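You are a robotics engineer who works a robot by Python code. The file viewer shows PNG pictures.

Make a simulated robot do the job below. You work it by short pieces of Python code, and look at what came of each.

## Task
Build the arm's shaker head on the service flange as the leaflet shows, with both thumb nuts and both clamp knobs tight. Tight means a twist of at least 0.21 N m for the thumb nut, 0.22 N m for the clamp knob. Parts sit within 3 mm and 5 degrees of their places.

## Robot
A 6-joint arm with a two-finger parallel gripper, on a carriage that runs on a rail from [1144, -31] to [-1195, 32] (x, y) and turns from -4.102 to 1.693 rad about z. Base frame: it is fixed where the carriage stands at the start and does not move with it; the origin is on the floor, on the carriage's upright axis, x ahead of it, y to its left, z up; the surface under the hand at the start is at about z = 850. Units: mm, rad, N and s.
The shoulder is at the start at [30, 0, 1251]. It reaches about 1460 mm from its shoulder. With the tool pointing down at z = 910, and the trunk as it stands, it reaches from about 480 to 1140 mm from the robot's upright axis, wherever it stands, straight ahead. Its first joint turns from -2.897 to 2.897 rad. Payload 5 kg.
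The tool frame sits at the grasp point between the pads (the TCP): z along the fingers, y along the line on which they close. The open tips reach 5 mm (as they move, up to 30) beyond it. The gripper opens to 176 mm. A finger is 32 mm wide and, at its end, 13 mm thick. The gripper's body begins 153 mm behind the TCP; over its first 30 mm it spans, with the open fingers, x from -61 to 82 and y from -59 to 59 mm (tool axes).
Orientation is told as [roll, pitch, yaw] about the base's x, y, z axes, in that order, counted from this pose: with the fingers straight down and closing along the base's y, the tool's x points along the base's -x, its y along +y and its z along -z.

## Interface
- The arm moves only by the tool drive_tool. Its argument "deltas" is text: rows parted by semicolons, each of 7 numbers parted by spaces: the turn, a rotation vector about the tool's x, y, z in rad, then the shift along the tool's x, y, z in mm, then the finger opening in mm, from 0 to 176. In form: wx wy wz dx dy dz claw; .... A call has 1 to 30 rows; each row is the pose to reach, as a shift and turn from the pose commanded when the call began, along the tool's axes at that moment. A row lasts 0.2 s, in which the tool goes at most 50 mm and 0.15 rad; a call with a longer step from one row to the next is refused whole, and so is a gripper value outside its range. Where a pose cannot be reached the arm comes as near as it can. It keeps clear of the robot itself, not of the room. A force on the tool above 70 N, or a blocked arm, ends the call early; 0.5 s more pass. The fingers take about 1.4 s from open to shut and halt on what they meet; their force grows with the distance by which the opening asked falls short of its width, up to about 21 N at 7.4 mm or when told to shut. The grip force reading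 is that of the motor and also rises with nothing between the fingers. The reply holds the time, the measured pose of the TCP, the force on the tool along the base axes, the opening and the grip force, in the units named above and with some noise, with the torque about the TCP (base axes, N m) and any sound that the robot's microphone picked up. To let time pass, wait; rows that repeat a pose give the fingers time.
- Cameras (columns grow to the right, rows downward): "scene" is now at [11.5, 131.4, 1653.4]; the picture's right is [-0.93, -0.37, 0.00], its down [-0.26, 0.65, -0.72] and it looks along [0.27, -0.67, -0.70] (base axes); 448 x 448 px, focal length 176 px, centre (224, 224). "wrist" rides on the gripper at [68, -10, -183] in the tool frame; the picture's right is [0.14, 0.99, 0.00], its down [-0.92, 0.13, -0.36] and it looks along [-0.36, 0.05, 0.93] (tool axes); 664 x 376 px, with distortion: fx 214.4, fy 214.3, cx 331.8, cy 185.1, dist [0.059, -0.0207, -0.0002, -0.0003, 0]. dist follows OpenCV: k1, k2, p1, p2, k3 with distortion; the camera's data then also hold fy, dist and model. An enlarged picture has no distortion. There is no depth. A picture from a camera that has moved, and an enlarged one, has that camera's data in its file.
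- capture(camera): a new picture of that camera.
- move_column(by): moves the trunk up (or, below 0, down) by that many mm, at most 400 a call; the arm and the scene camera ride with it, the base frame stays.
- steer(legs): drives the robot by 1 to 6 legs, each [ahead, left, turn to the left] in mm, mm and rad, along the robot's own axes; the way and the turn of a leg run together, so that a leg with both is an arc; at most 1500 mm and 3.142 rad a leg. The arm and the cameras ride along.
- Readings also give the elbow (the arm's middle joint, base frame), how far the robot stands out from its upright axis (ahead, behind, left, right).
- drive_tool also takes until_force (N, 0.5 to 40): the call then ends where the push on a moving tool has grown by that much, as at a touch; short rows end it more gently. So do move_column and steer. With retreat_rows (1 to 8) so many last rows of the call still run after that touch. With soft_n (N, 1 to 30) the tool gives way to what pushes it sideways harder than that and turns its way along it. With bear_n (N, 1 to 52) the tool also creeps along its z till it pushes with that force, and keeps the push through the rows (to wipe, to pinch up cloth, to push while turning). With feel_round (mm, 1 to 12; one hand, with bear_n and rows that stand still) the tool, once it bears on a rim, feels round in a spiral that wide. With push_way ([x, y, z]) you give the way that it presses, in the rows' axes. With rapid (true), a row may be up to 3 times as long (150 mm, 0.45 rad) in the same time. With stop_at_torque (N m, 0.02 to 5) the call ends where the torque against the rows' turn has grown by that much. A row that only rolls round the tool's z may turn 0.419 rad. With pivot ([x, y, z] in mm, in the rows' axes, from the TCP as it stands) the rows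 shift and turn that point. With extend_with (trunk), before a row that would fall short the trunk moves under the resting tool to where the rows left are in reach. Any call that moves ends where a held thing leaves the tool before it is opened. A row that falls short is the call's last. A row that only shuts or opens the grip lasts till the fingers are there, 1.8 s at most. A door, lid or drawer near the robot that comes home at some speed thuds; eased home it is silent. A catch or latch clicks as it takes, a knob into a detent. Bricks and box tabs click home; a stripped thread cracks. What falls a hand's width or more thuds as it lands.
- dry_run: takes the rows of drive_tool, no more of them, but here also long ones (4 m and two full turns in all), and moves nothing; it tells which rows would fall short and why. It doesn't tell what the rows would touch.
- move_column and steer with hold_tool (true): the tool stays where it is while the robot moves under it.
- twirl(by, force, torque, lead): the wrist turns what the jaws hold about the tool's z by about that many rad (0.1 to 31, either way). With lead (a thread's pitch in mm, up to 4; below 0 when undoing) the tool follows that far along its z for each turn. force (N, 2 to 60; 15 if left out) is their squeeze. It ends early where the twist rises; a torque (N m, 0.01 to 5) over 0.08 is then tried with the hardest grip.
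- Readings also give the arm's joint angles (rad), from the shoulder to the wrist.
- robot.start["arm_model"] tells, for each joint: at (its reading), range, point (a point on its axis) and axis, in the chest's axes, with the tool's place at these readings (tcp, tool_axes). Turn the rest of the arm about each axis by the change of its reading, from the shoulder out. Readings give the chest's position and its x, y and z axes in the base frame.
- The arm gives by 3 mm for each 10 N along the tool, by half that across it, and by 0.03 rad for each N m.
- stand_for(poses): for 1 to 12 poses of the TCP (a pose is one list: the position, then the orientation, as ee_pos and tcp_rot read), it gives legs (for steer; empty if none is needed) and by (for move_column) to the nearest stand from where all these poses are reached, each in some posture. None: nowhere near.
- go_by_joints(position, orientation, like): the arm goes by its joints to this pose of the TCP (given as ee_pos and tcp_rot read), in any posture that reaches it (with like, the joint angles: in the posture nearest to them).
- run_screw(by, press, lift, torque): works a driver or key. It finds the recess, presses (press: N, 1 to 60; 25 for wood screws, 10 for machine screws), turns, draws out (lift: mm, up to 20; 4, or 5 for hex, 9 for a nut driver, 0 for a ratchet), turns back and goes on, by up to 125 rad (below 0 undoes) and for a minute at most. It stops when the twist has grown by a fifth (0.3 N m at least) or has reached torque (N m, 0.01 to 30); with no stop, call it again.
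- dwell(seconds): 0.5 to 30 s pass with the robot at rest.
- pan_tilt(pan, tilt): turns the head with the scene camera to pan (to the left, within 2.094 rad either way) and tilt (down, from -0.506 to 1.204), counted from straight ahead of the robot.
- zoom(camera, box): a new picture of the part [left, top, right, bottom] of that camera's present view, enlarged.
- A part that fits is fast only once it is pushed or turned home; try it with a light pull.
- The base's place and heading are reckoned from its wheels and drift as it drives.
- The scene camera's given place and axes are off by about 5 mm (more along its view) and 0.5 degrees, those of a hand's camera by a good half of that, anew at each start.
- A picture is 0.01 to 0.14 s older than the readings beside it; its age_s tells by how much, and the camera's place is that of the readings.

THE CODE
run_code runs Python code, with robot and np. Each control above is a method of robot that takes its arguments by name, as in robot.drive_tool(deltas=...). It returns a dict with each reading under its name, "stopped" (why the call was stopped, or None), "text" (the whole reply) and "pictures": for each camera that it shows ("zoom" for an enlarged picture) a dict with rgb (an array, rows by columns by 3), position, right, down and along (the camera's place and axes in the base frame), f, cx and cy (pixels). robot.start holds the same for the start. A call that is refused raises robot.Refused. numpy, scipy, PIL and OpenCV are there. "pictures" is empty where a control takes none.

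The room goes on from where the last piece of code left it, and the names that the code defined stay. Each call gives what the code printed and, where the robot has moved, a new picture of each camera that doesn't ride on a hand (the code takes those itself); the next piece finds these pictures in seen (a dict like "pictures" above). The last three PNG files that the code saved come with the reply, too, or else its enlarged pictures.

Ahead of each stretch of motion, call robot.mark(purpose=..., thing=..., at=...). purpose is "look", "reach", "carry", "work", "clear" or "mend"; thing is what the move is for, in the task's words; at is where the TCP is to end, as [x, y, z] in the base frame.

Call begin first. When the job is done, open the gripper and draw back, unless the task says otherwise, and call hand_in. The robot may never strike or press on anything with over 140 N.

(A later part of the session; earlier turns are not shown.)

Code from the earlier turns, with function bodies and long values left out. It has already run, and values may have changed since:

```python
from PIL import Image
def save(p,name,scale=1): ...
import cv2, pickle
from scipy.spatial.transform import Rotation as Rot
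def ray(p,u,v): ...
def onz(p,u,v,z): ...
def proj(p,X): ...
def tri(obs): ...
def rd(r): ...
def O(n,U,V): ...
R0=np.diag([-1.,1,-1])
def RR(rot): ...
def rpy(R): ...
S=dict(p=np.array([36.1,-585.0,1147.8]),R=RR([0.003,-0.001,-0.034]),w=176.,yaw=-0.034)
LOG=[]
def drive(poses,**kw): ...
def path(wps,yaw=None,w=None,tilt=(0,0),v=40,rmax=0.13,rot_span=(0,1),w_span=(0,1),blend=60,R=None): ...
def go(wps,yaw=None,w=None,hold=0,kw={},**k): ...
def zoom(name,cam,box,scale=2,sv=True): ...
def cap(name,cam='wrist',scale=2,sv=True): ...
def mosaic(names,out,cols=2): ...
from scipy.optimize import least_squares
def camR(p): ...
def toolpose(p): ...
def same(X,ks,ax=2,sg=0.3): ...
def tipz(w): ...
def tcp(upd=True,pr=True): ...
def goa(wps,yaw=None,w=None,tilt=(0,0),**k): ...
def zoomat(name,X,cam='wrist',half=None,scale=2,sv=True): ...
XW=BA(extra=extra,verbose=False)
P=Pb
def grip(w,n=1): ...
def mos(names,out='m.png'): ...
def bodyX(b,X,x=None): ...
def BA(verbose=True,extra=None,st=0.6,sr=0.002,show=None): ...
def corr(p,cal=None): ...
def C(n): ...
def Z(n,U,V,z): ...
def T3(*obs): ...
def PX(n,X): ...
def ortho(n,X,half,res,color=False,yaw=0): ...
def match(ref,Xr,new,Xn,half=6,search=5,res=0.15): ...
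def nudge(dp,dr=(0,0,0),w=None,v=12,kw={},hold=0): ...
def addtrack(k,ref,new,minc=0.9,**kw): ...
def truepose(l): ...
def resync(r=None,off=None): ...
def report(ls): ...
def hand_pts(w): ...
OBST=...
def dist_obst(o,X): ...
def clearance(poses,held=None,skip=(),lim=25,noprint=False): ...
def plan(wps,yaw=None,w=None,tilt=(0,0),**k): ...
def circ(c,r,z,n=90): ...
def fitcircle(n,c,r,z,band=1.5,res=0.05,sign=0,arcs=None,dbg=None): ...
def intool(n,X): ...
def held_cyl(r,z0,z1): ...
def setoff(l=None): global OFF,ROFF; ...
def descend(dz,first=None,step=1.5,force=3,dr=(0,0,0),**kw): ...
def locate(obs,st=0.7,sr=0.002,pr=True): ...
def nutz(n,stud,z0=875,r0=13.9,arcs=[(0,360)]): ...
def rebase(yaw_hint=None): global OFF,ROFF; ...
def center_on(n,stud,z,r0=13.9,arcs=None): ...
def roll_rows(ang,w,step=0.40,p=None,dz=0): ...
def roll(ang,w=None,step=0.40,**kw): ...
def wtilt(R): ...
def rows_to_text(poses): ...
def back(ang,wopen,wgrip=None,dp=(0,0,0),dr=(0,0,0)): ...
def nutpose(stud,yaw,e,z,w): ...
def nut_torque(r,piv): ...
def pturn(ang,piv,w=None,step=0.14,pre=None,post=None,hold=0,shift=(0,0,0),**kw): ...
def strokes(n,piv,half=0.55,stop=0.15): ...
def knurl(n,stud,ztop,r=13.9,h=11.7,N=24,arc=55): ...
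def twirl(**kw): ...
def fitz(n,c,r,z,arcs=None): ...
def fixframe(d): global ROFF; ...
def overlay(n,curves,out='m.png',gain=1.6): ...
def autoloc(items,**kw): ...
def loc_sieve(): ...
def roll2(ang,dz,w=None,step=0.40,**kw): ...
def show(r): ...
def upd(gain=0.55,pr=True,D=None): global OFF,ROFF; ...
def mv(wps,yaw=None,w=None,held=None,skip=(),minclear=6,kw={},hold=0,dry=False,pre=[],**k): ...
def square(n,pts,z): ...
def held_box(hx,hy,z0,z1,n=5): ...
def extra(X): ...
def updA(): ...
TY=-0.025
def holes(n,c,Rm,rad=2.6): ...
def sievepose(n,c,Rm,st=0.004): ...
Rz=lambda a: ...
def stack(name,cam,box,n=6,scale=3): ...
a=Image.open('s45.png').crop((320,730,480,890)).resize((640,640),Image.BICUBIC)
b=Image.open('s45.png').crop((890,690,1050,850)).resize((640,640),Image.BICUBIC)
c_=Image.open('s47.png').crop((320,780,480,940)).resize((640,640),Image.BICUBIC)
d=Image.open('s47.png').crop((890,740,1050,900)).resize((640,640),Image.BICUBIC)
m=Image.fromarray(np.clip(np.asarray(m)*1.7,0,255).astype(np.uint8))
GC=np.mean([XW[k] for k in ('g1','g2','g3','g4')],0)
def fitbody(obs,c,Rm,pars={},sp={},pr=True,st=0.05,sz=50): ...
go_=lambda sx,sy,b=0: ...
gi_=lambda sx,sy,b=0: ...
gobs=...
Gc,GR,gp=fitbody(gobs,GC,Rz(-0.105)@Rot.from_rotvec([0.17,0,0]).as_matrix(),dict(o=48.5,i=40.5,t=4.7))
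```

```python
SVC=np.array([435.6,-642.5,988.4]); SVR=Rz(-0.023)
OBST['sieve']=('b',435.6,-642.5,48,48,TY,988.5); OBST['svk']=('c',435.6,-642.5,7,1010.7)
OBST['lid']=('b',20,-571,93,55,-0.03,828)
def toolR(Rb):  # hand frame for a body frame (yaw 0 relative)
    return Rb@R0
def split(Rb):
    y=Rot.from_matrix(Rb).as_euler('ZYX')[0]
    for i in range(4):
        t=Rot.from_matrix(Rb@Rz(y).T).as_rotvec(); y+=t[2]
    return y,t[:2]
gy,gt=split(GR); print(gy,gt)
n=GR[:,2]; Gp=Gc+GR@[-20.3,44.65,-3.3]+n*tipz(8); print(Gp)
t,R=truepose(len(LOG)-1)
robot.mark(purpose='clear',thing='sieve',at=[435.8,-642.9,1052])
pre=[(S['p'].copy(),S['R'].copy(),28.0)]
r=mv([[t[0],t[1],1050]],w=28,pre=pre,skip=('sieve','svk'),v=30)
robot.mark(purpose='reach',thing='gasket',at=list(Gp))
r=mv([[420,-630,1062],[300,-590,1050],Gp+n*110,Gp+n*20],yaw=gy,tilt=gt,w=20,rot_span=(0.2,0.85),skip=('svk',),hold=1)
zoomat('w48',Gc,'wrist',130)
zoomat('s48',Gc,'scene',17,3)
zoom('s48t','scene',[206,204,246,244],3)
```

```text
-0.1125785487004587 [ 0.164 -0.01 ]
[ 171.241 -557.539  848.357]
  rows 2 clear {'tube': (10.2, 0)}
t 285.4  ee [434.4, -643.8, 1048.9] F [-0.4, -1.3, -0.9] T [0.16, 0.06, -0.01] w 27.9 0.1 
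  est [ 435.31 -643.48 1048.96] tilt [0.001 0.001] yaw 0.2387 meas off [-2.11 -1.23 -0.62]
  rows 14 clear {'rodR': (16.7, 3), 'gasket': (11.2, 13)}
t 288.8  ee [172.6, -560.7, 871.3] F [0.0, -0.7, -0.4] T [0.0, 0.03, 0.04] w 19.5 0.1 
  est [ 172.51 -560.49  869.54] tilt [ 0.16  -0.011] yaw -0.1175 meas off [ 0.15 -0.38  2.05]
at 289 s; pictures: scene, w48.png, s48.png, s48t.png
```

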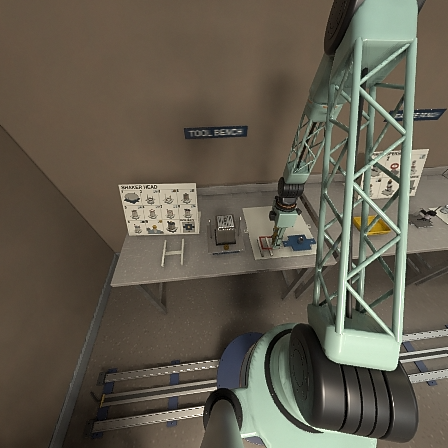

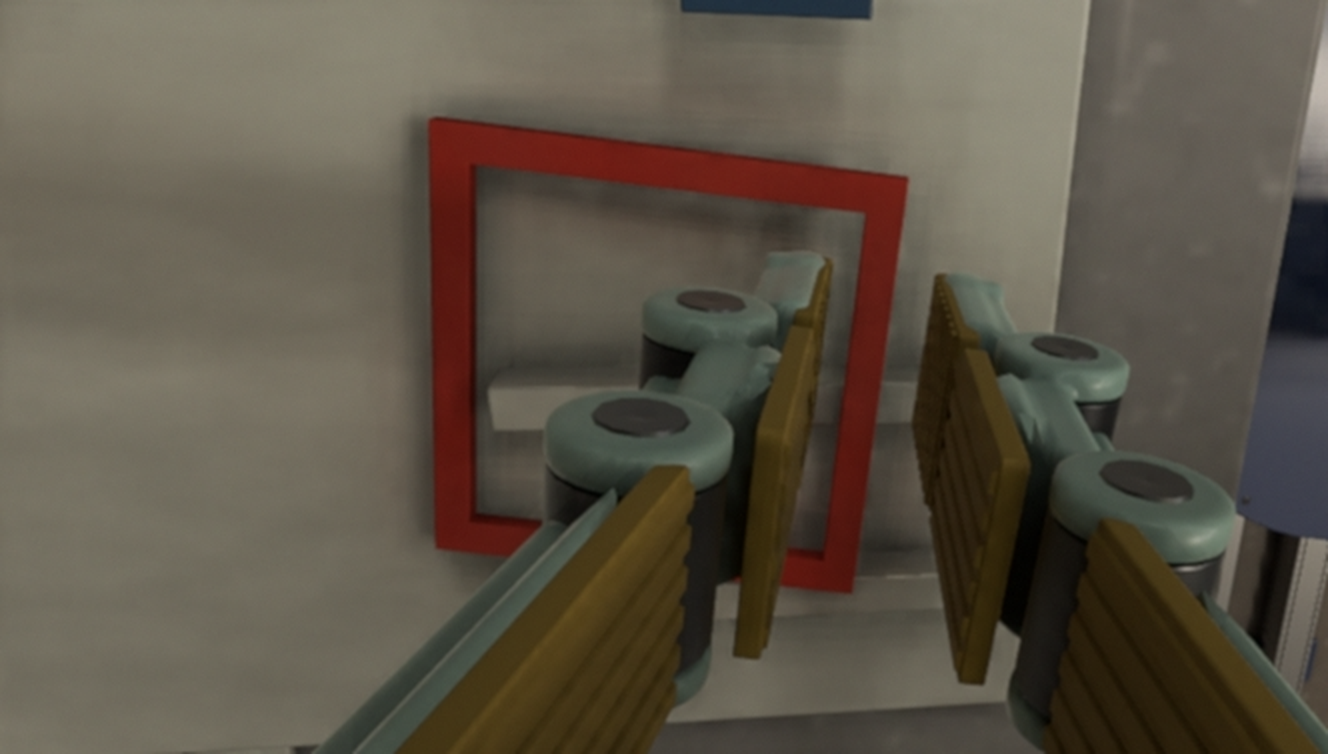

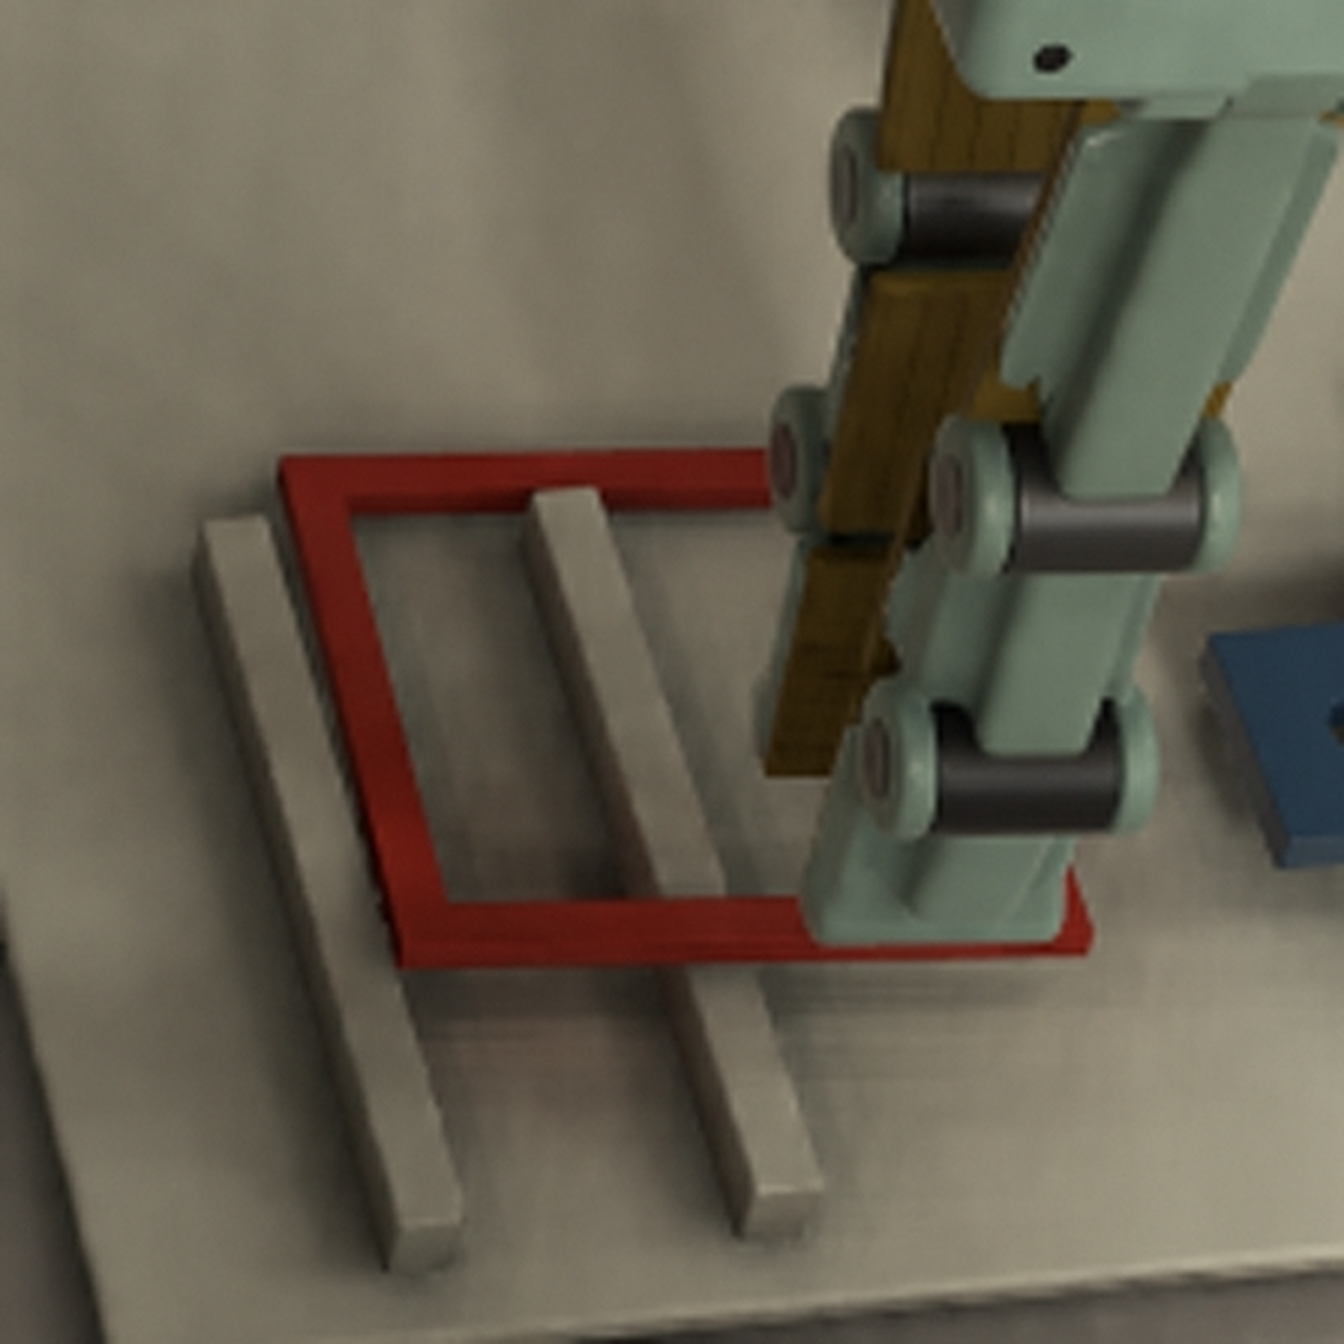

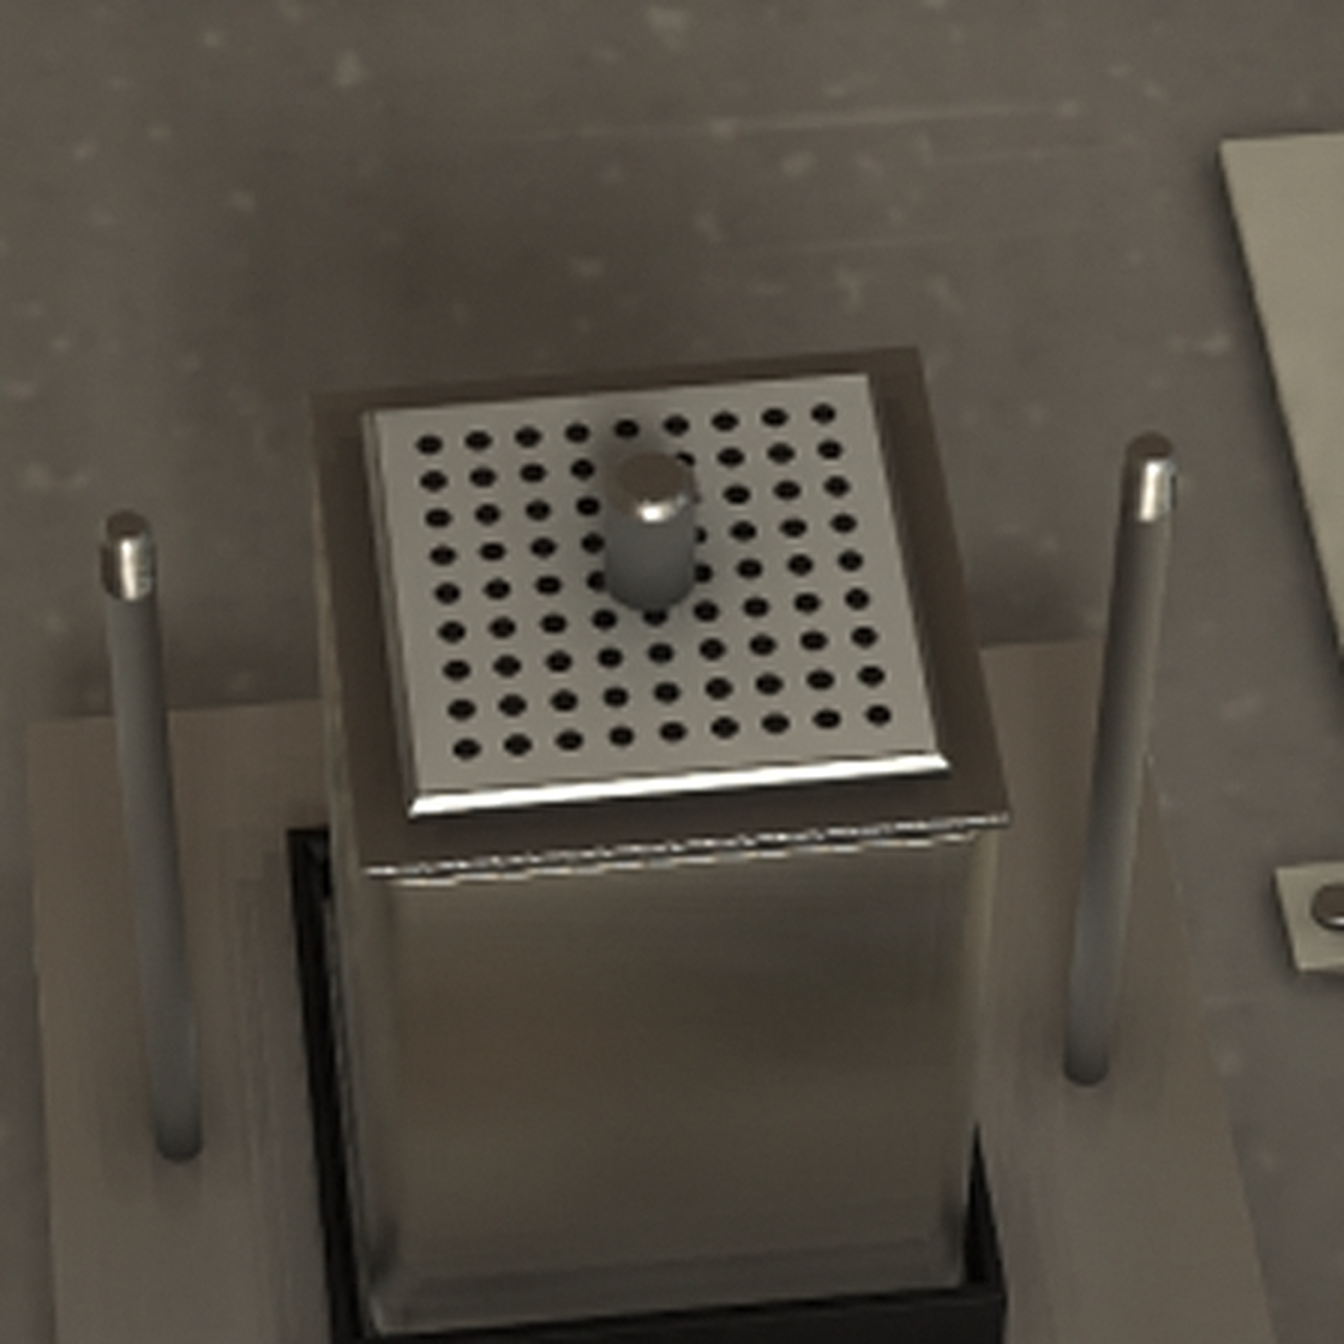

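```python
def redness(n):
    im=np.asarray(P[n]['rgb']).astype(np.float32); im=cv2.GaussianBlur(im,(0,0),0.6)
    return im
def gpts(p,s,side,inner,b):
    h=p['i'] if inner else p['o']; a=side*np.pi/2
    return np.stack([np.full_like(s,h),s*h,np.full_like(s,-b*p['t'])],1)@Rz(a).T
def gedges(n,c,Rm,p,band=5):
    im=redness(n); cam=C(n); out=[]; s=np.linspace(-0.85,0.85,22); H_,W_=im.shape[:2]
    for side in range(4):
      for inner in (0,1):
        nb=Rm@Rz(side*np.pi/2)@np.array([-1. if inner else 1,0,0])
        Xt=c+gpts(p,s,side,inner,0)@Rm.T; b=1 if (np.asarray(cam['position'])-Xt.mean(0))@nb>0 else 0
        X=c+gpts(p,s,side,inner,b)@Rm.T; uv=proj(cam,X); d=uv[-1]-uv[0]; d/=np.linalg.norm(d); nn=np.array([-d[1],d[0]])
        if nn@(proj(cam,X[:1]+nb)[0]-uv[0])<0: nn=-nn
        k=np.arange(-band,band+.01,0.1)
        for si,u in zip(s,uv):
            q=(u+k[:,None]*nn-0.5).astype(np.float32)
            if q.min()<0 or q[:,0].max()>W_-1 or q[:,1].max()>H_-1: continue
            v=cv2.remap(im,q[None,:,0],q[None,:,1],cv2.INTER_LINEAR)[0]; rd=(v[:,0]-v[:,1])/(v[:,0]+10)
            if not(rd[:5].mean()>0.45 and rd[-5:].mean()<0.17 and v[-5:,2].mean()>0.55*v[-5:,0].mean() and v[-5:,1].mean()<1.05*v[-5:,0].mean()): continue
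            g=v[:,1]; j0=np.where(rd>0.45)[0][-1]; lo=g[max(0,j0-15)]; hi=g[min(len(g)-1,j0+25)]
            if hi<lo+8: continue
            jj=[j for j in range(max(0,j0-15),min(len(g)-1,j0+25)) if g[j]<=(lo+hi)/2<g[j+1]]
            if jj: out.append((n,si,side,inner,b,u+k[jj[0]]*nn+0.05*nn,nn))
    return out
def gfit(ns,c,Rm,p,free=(),band=5,st=0.05,zfix=None,pr=True):
    p=dict(p)
    for it in range(3):
        E=[e for n in ns for e in gedges(n,c,Rm,p,band)]; cams={n:C(n) for n in ns}
        def res(x):
            q=dict(p); q.update({k:p[k]+v for k,v in zip(free,x[6:])}); Rx=Rot.from_rotvec(x[3:6]).as_matrix()@Rm
            return np.r_[[(proj(cams[n],c+x[:3]+gpts(q,np.array([si]),side,inner,b)@Rx.T)[0]-u)@nn/0.3 for n,si,side,inner,b,u,nn in E],x[3:5]/st,x[6:]/0.5,0 if zfix is None else (c[2]+x[2]-zfix)/0.05]
        f=least_squares(res,np.zeros(6+len(free)),x_scale=[1,1,1,.01,.01,.01]+[1]*len(free),loss='soft_l1'); x=f.x
        c=c+x[:3]; Rm=Rot.from_rotvec(x[3:6]).as_matrix()@Rm; p.update({k:round(float(p[k]+v),2) for k,v in zip(free,x[6:])}); band=max(3,band*0.7)
    if pr: print('gasket',len(E),c.round(2),np.round(split(Rm)[1],4),round(split(Rm)[0],4),p,'res',np.abs(f.fun[:len(E)]*0.3).mean().round(2))
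    return c,Rm,p
a=gfit(['s47g','w47g'],Gc,GR,gp,free=('o','i','t'))
b=gfit(['w48'],*a)
b2=gfit(['w48','s47g','w47g'],*a,free=('o','i','t'))
t,R=truepose(len(LOG)-1)
for c_,R_,p_ in (a,b,b2): print((R_.T@(t-c_)).round(2),Rot.from_matrix(R_@R0@R.T).as_rotvec().round(4))
```

```text
gasket 227 [ 186.62 -599.82  815.68] [ 0.158 -0.017] -0.1081 {'o': 48.72, 'i': 40.93, 't': 5.1} res 0.24
gasket 143 [ 187.29 -599.17  814.95] [ 0.158 -0.02 ] -0.1085 {'o': 48.72, 'i': 40.93, 't': 5.1} res 0.17
gasket 366 [ 186.9  -599.27  816.26] [ 0.159 -0.011] -0.109 {'o': 48.58, 'i': 40.75, 't': 5.03} res 0.36
[-18.27  45.63  47.22] [-0.003 -0.007  0.009]
[-18.74  45.06  48.1 ] [-0.003 -0.01   0.008]
[-18.84  44.93  46.65] [-0.002 -0.001  0.008]
at 289 s; pictures: none, as the robot has not moved
```

```python
Gc,GR,gp=b2; gp=dict(o=48.65,i=40.8,t=5.0)
d=GR@np.array([-1.6,-0.3,-22.5])
r=nudge(d,dr=(-0.002,-0.003,0.008),v=14,hold=1); upd()
zoomat('w49',Gc,'wrist',130)
zoomat('s49',Gc,'scene',17,3)
b=gfit(['w49'],Gc,GR,gp); t,R=truepose(len(LOG)-1)
for c_,R_,p_ in ((Gc,GR,gp),b): print((R_.T@(t-c_)).round(2),Rot.from_matrix(R_@R0@R.T).as_rotvec().round(4))
```

```text
t 289.6  ee [170.9, -557.4, 848.3] F [0.4, 0.3, -0.1] T [-0.06, 0.03, -0.01] w 19.5 0.1 
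  est [ 171.2  -557.08  847.01] tilt [ 0.159 -0.011] yaw -0.1102 meas off [-0.17 -0.51  1.11]
gasket 141 [ 186.69 -599.35  816.6 ] [ 0.156 -0.019] -0.1094 {'o': 48.65, 'i': 40.8, 't': 5.0} res 0.16
[-20.37  44.58  23.87] [-0.001  0.     0.001]
[-19.95  44.6   23.75] [-0.003 -0.008 -0.   ]
at 290 s; pictures: scene, w49.png, s49.png
```

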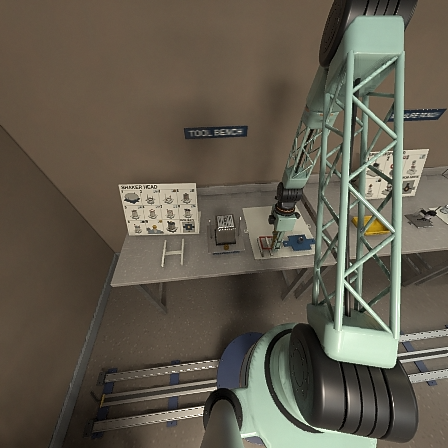

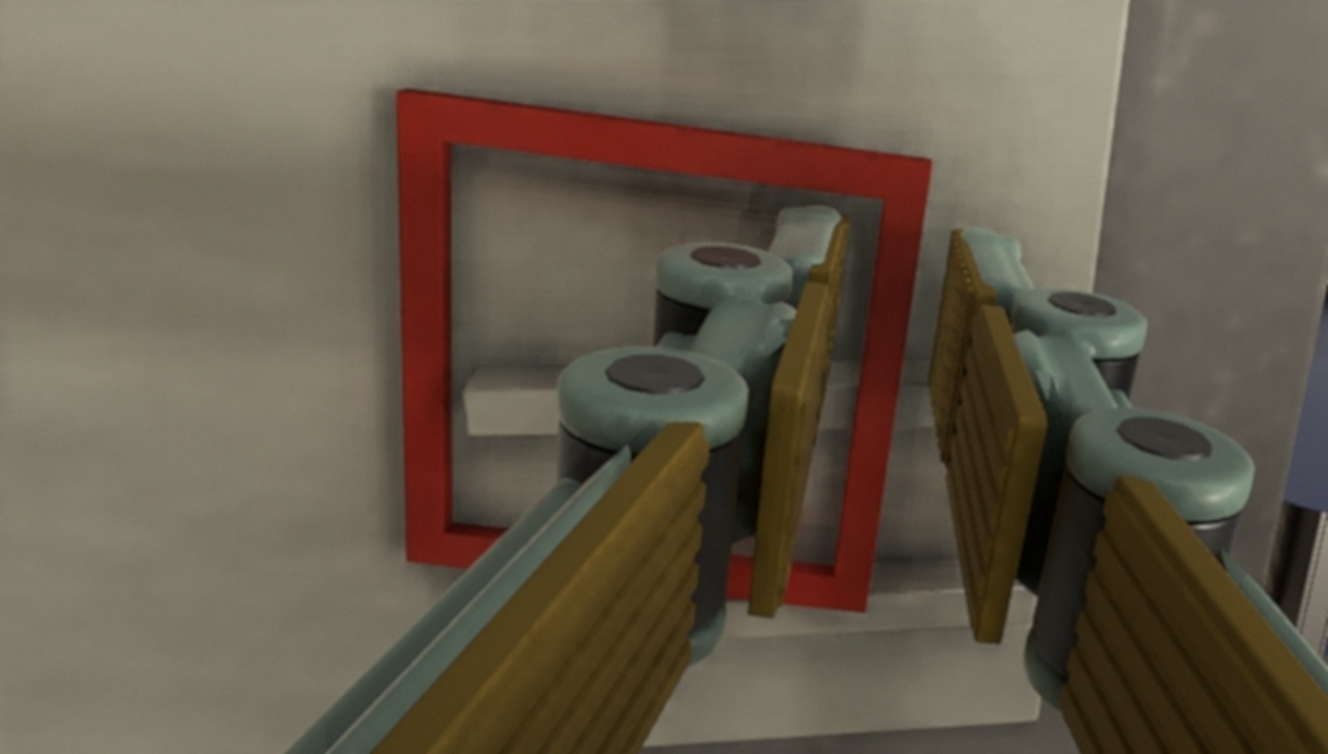

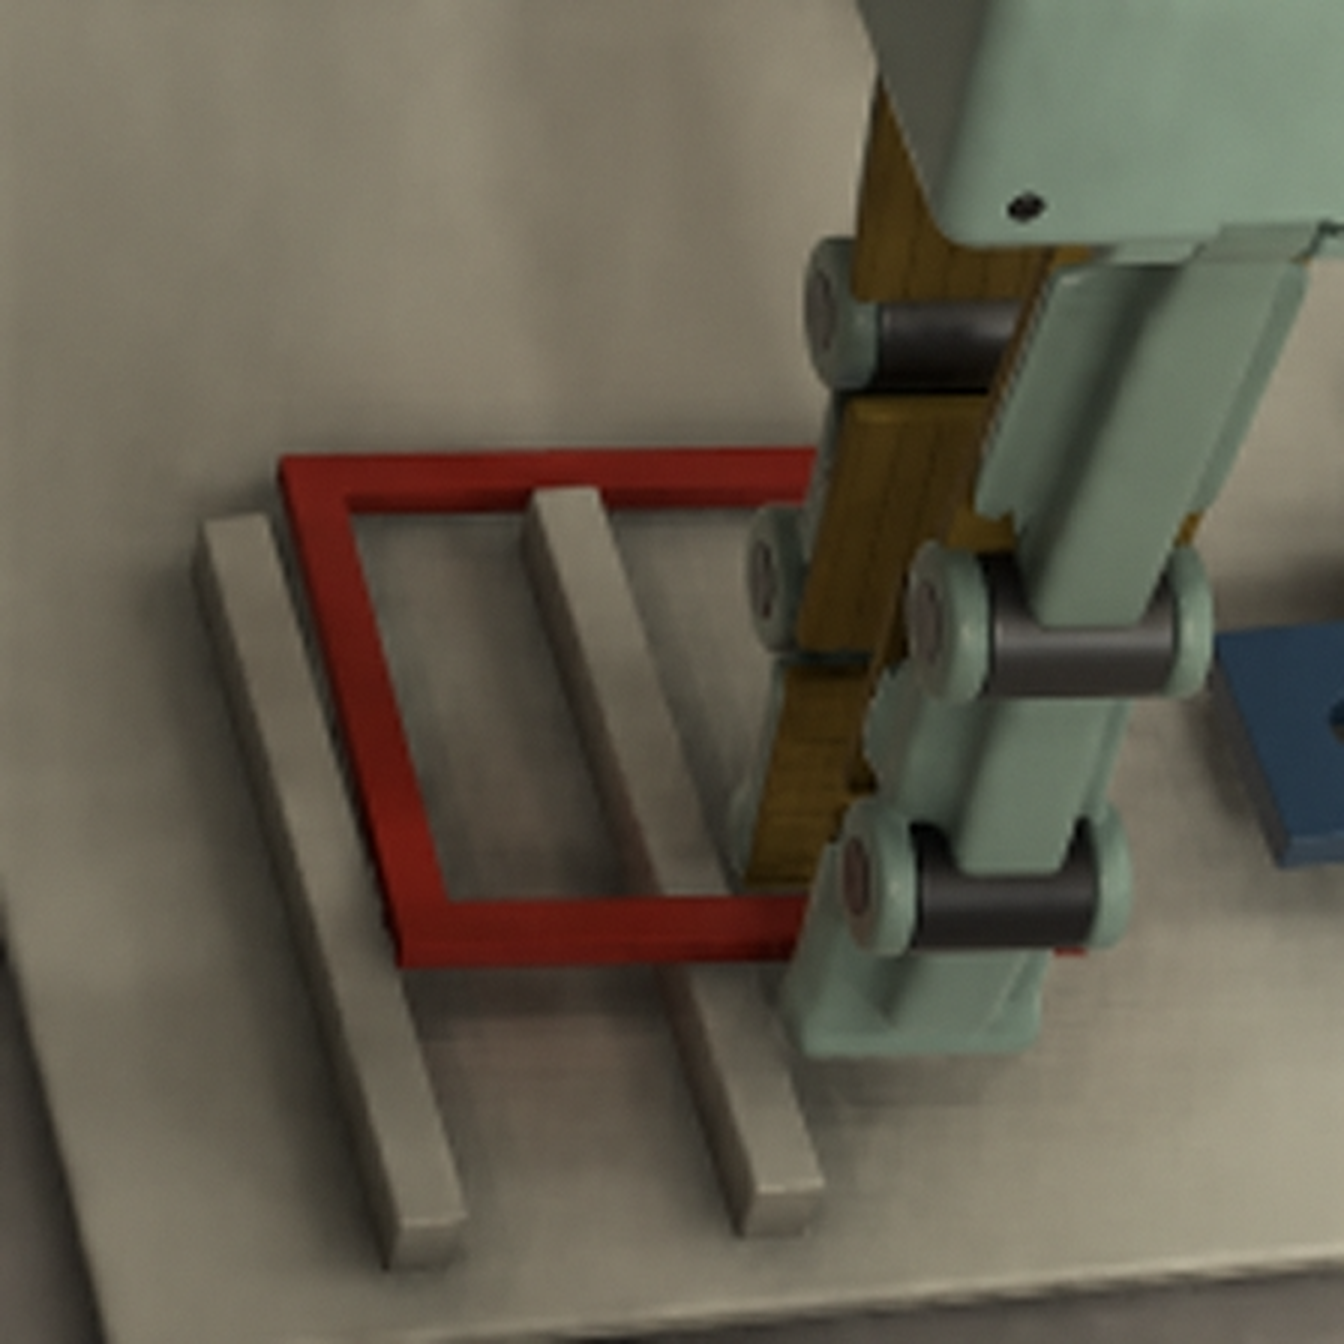

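```python
for dpt in (2,3,4,5,6):
    print(dpt,PX('s49',Gc+GR@[-5.5,34.85,-dpt]),PX('s49',Gc+GR@[-5.5,34.0,-dpt]))
print(PX('s49',Gc+GR@[-10,40.8,0]),PX('s49',Gc+GR@[-10,48.65,-5]))
Image.open('s49.png').crop((660,780,900,1020)).resize((960,960),Image.BICUBIC).point(lambda v:min(255,int(v*1.8))).save('m.png')
```

```text
2 [[762.8 874.6]] [[761.4 870.1]]
3 [[761.6 879.3]] [[760.2 874.8]]
4 [[760.4 884.1]] [[759.1 879.6]]
5 [[759.2 888.8]] [[757.9 884.3]]
6 [[758.1 893.6]] [[756.7 889.1]]
[[806.5 895.9]] [[813.4 961.8]]
at 290 s; pictures: m.png
```

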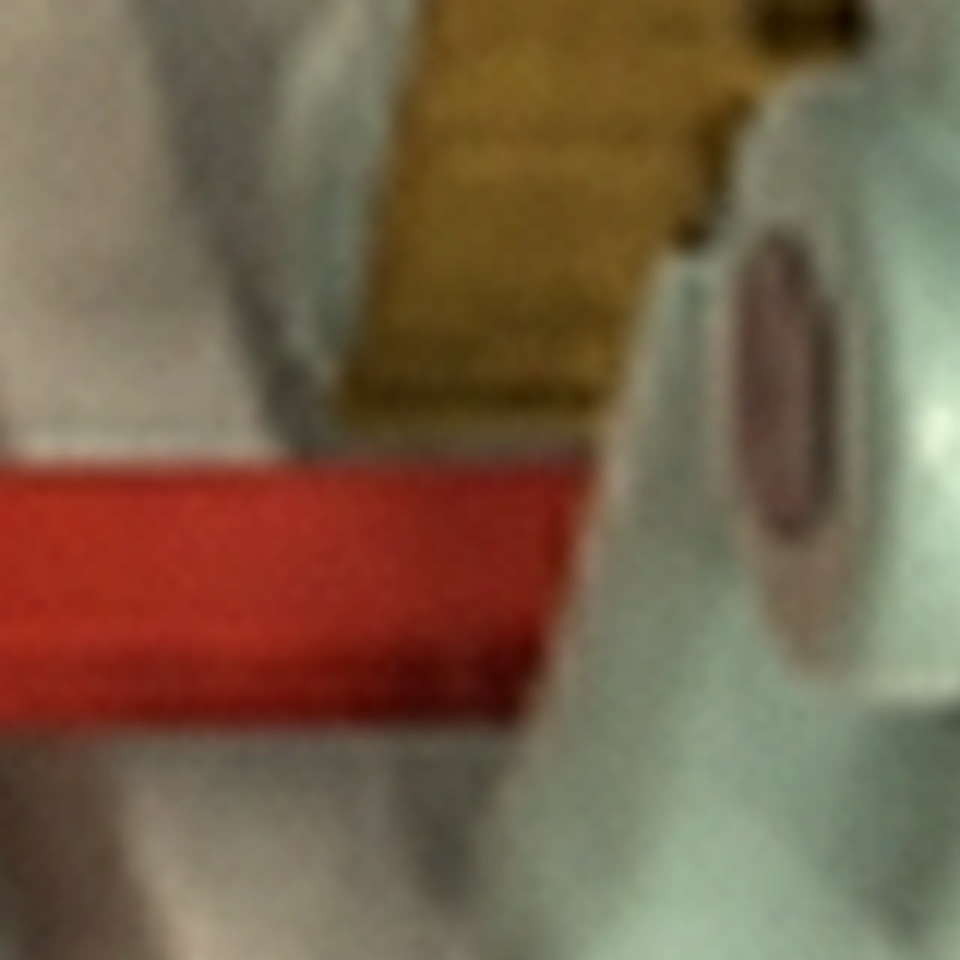

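```python
r=grip(0); upd()
zoomat('w50',Gc,'wrist',130)
zoomat('s50',Gc,'scene',17,3)
b=gfit(['w50'],Gc,GR,gp); t,R=truepose(len(LOG)-1)
for c_,R_,p_ in ((Gc,GR,gp),b): print((R_.T@(t-c_)).round(2),Rot.from_matrix(R_@R0@R.T).as_rotvec().round(4))
GH=R.T@(b[0]-t); GHR=R.T@b[1]
```

```text
t 290.4  ee [170.8, -557.6, 848.1] F [-0.1, 0.5, -0.8] T [0.01, 0.0, -0.02] w 7.8 20.9 mean force: [-0.01, 0.12, 0.19]
  est [ 171.17 -557.2   846.77] tilt [ 0.159 -0.011] yaw -0.1103 meas off [-0.28 -0.72  0.9 ]
gasket 113 [ 186.81 -599.58  816.46] [ 0.156 -0.022] -0.1084 {'o': 48.65, 'i': 40.8, 't': 5.0} res 0.15
[-20.39  44.42  23.66] [-0.001 -0.     0.001]
[-20.   44.7  23.7] [-0.004 -0.012  0.001]
at 290 s; pictures: scene, w50.png, s50.png
```

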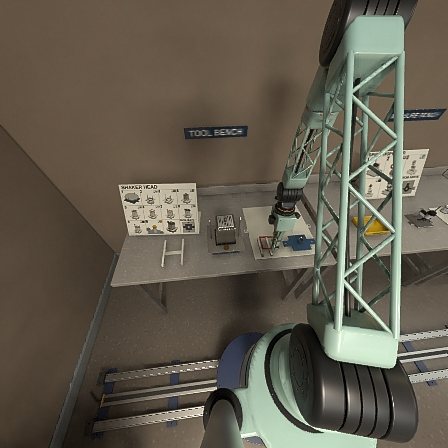

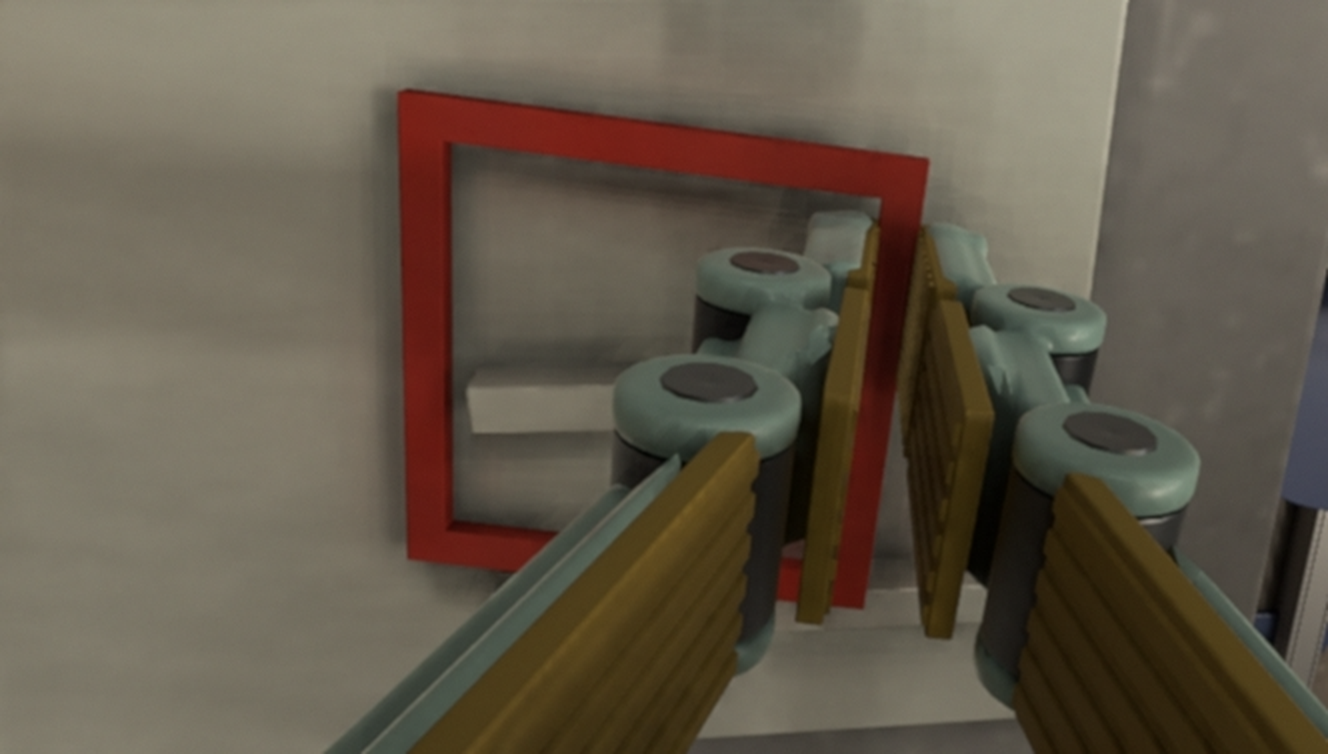

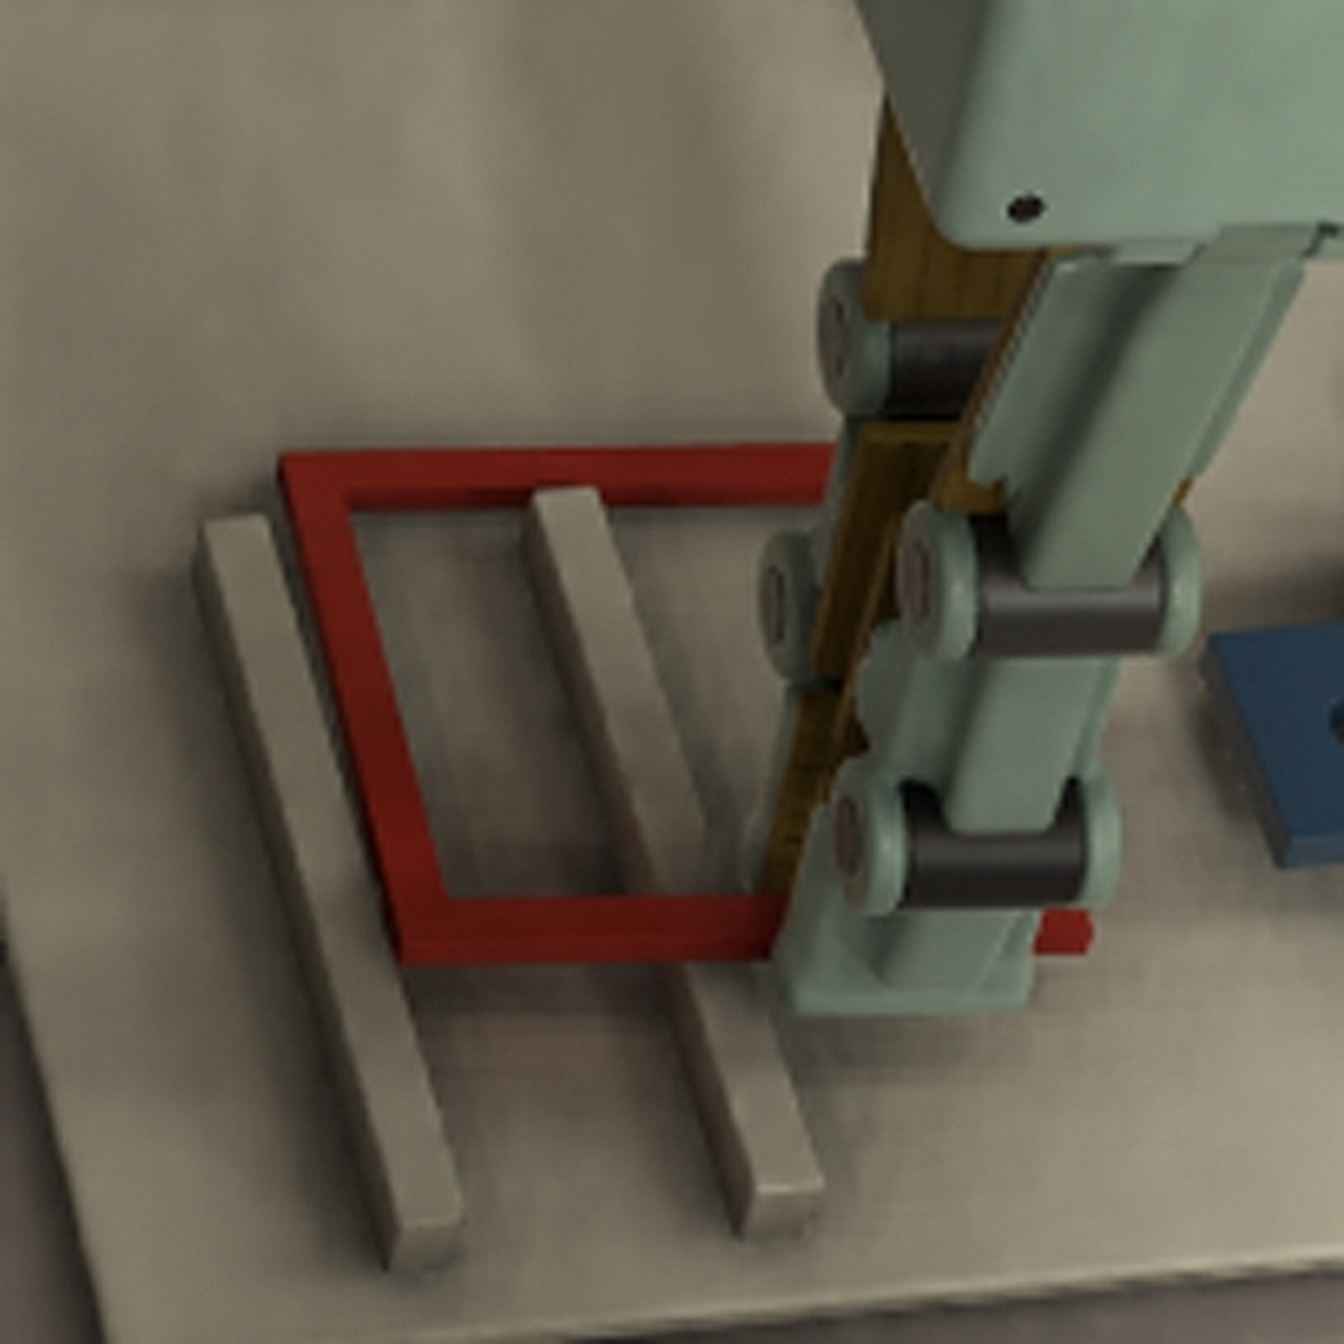

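```python
OBST.pop('gasket')
s_=np.linspace(-1,1,9)
hg=np.vstack([GH+gpts(gp,s_,side,inner,b_)@GHR.T for side in range(4) for inner in (0,1) for b_ in (0,1)])
def handfor(c,Rb,BH,BHR):
    Rh=Rb@BHR.T; y,tl=split(Rh@R0.T); return c-Rh@BH,y,tl
Rg=Rot.from_rotvec([0.022,0.006,0]).as_matrix()@Rz(-0.023)
tp,y,tl=handfor(np.r_[SVC[:2],1001],Rg,GH,GHR); print(tp,y,tl)
t,R=truepose(len(LOG)-1)
robot.mark(purpose='carry',thing='gasket',at=list(tp-[0,0,9]))
r=mv([t+n*60,[235,-590,1068],[tp[0],tp[1],1068],tp],yaw=y,tilt=tl,held=hg,skip=('board','bench'),rot_span=(0.12,0.6),blend=40,v=36,hold=1)
zoomat('w51',[436,-642.3,995],'wrist',130)
zoom('s51','scene',[206,204,246,244],3)
```

```text
[ 416.776 -597.889 1025.803] -0.025576985011764065 [0.025 0.018]
  rows 17 clear {'rodR': (20.9, 14), 'rodL': (24.8, 16), 'lid': (23.3, 0), 'tube': (14.3, 16), 'sieve': (5.8, 15), 'svk': (22.9, 16)}
Traceback (most recent call last):
  File "code98", line 10, in <module>
    r=mv([t+n*60,[235,-590,1068],[tp[0],tp[1],1068],tp],yaw=y,tilt=tl,held=hg,skip=('board','bench'),rot_span=(0.12,0.6),blend=40,v=36,hold=1)
  File "code71", line 20, in mv
    assert c>=minclear,('clearance',c); assert len(poses)<=30,len(poses)
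           ^^^^^^^^^^^
AssertionError: ('clearance', 5.8)
at 290 s; pictures: none, as the robot has not moved
```

```python
tl=np.array([0.025,0.006])
r=mv([t+n*60,[235,-590,1068],[tp[0],tp[1],1068],tp],yaw=y,tilt=tl,held=hg,skip=('board','bench'),rot_span=(0.12,0.6),blend=40,v=36,hold=1,minclear=4.5)
zoomat('w51',[436,-642.3,995],'wrist',130)
zoom('s51','scene',[206,204,246,244],3)
```

```text
rows 17 clear {'rodR': (21.1, 13), 'rodL': (24.5, 16), 'lid': (23.3, 0), 'tube': (14.5, 16), 'sieve': (6.0, 16), 'svk': (22.9, 16)}
t 294.0  ee [415.3, -597.6, 1025.6] F [0.7, 0.1, -0.3] T [-0.01, 0.01, 0.0] w 7.8 20.3 
  est [ 415.9  -597.51 1025.22] tilt [0.025 0.003] yaw -0.0241 meas off [-1.42 -0.11  0.33]
at 294 s; pictures: scene, w51.png, s51.png
```

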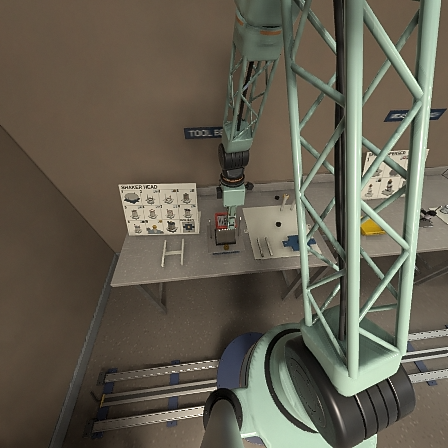

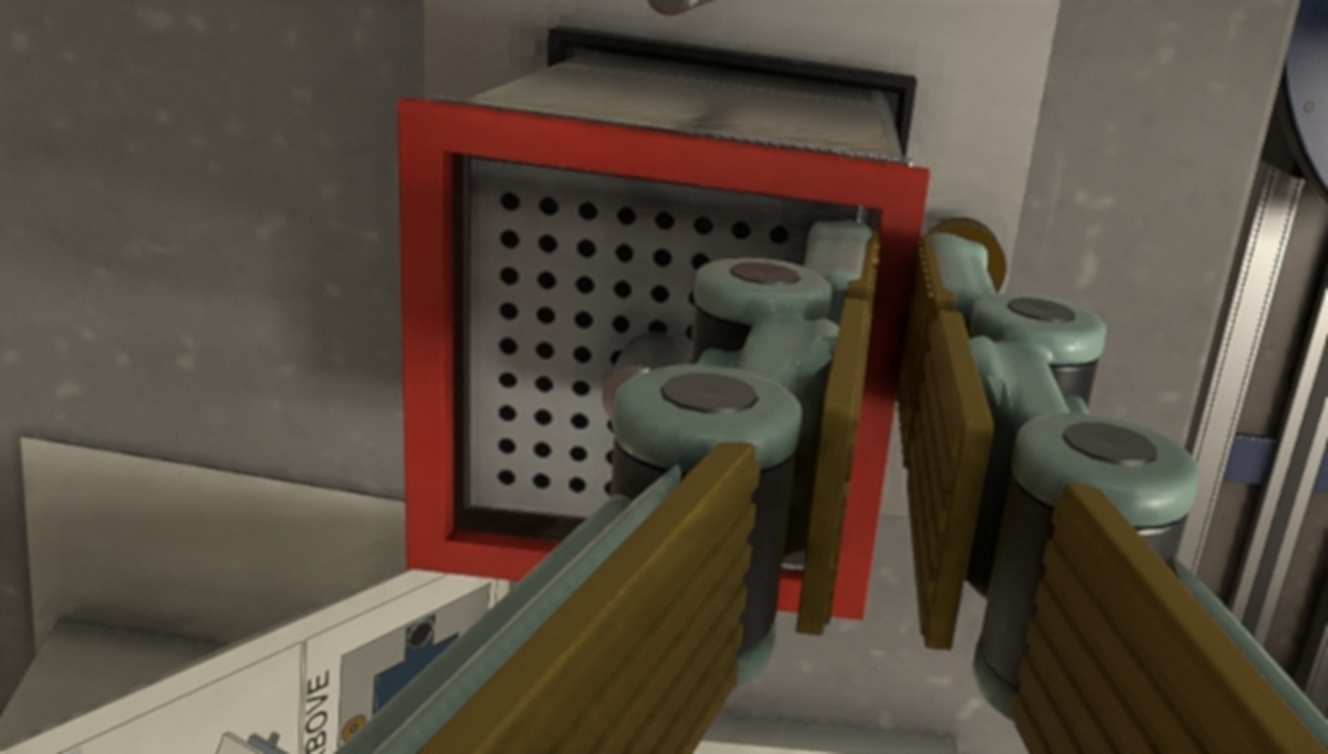

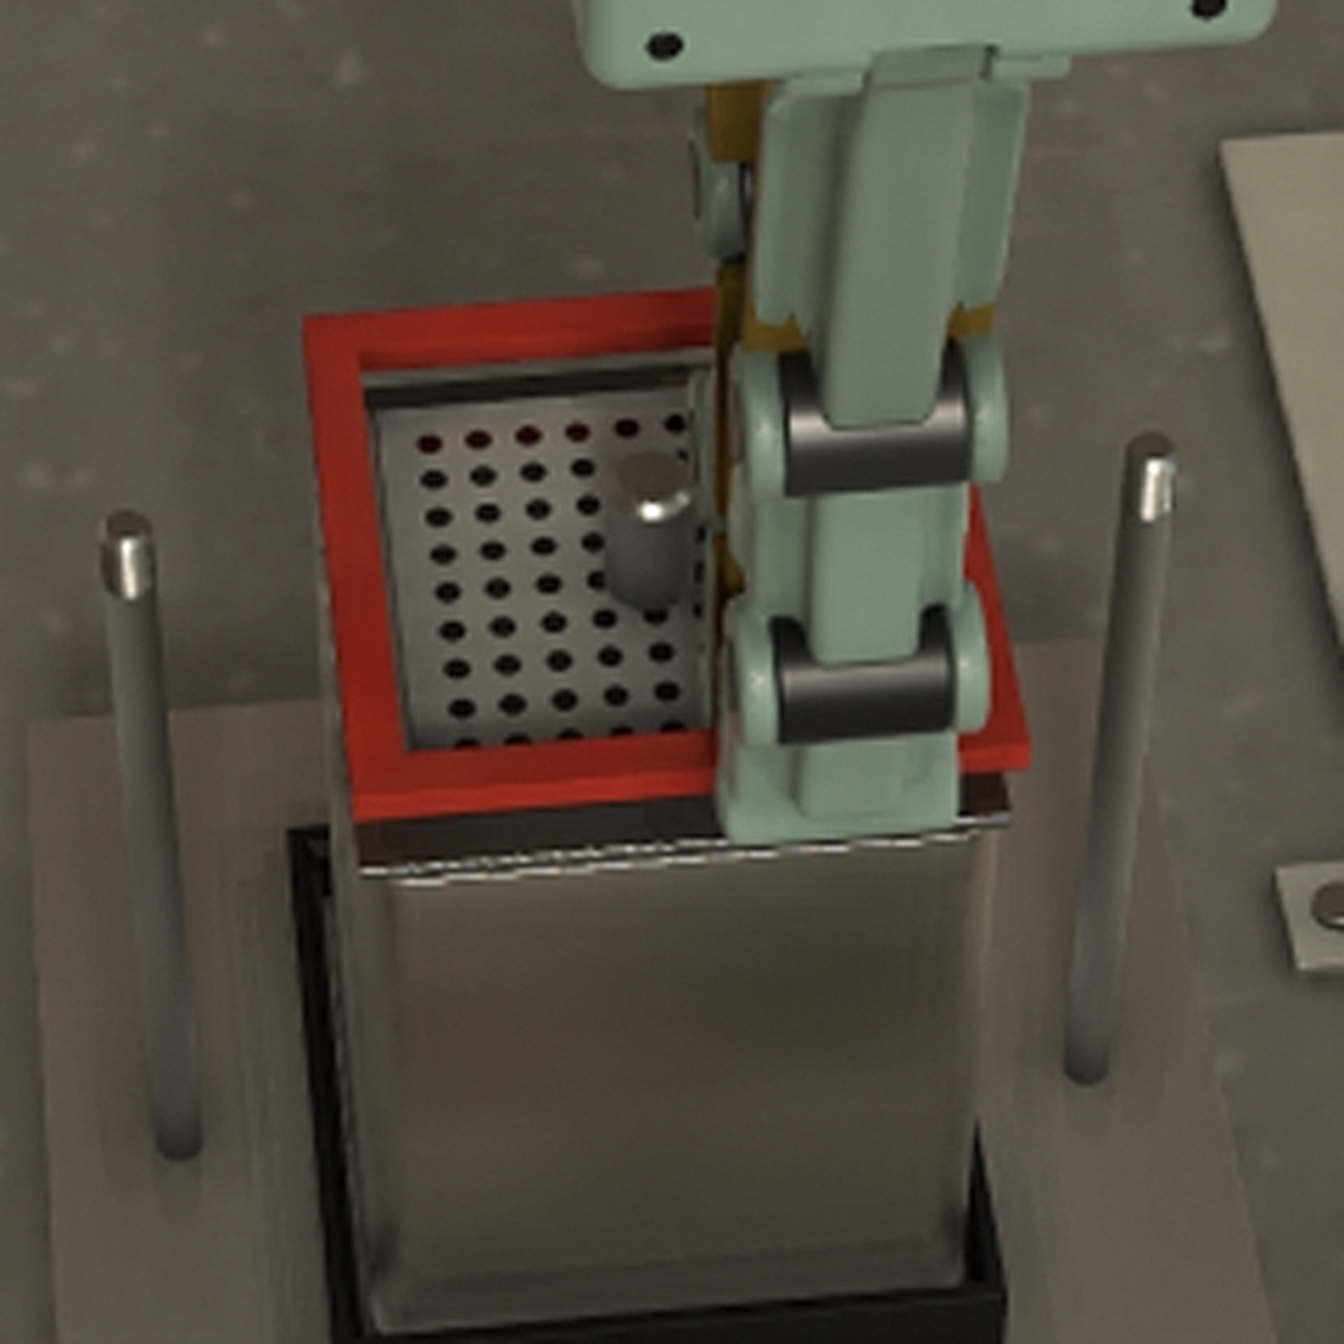

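```python
def locsieve(n,pr=True):
    h=holes(n,SVC,SVR); return locate([(SVC+SVR@b,n,*(u*P[n]['scale'])) for b,u in h],pr=False),len(h)
SVC,SVR=sievepose('s48t',SVC,SVR,st=0.001); SVR=Rz(split(SVR)[0])
(t,R),nh=locsieve('w51'); print(nh,t.round(2),rpy(R).round(4))
c1,R1,_=gfit(['w51'],t+R@GH,R@GHR,gp); print('rel',(c1-SVC).round(2),'inhand',(R.T@(c1-t)).round(2),GH.round(2))
c2,R2,_=gfit(['s51'],c1,R1,gp,st=0.005,zfix=c1[2]); print('rel',(c2-SVC).round(2))
c3,R3,_=gfit(['s51','w51'],c1,R1,gp); print('rel',(c3-SVC).round(2))
```

```text
sieve 65 holes [ 435.56 -642.65  988.41] [ 0.    -0.001 -0.022] res 0.06
25 [ 416.16 -596.99 1025.38] [ 0.025  0.004 -0.024]
gasket 65 [ 434.62 -641.69 1001.31] [ 0.034 -0.019] -0.0211 {'o': 48.65, 'i': 40.8, 't': 5.0} res 0.19
rel [-0.94  0.96 12.9 ] inhand [-19.61 -44.84  22.86] [-20.4  -44.7   23.36]
gasket 91 [ 435.1  -642.18 1001.33] [ 0.036 -0.008] -0.0234 {'o': 48.65, 'i': 40.8, 't': 5.0} res 0.41
rel [-0.46  0.47 12.92]
gasket 175 [ 435.09 -641.64 1001.64] [ 0.034 -0.005] -0.0243 {'o': 48.65, 'i': 40.8, 't': 5.0} res 0.66
rel [-0.47  1.01 13.23]
at 294 s; pictures: none, as the robot has not moved
```

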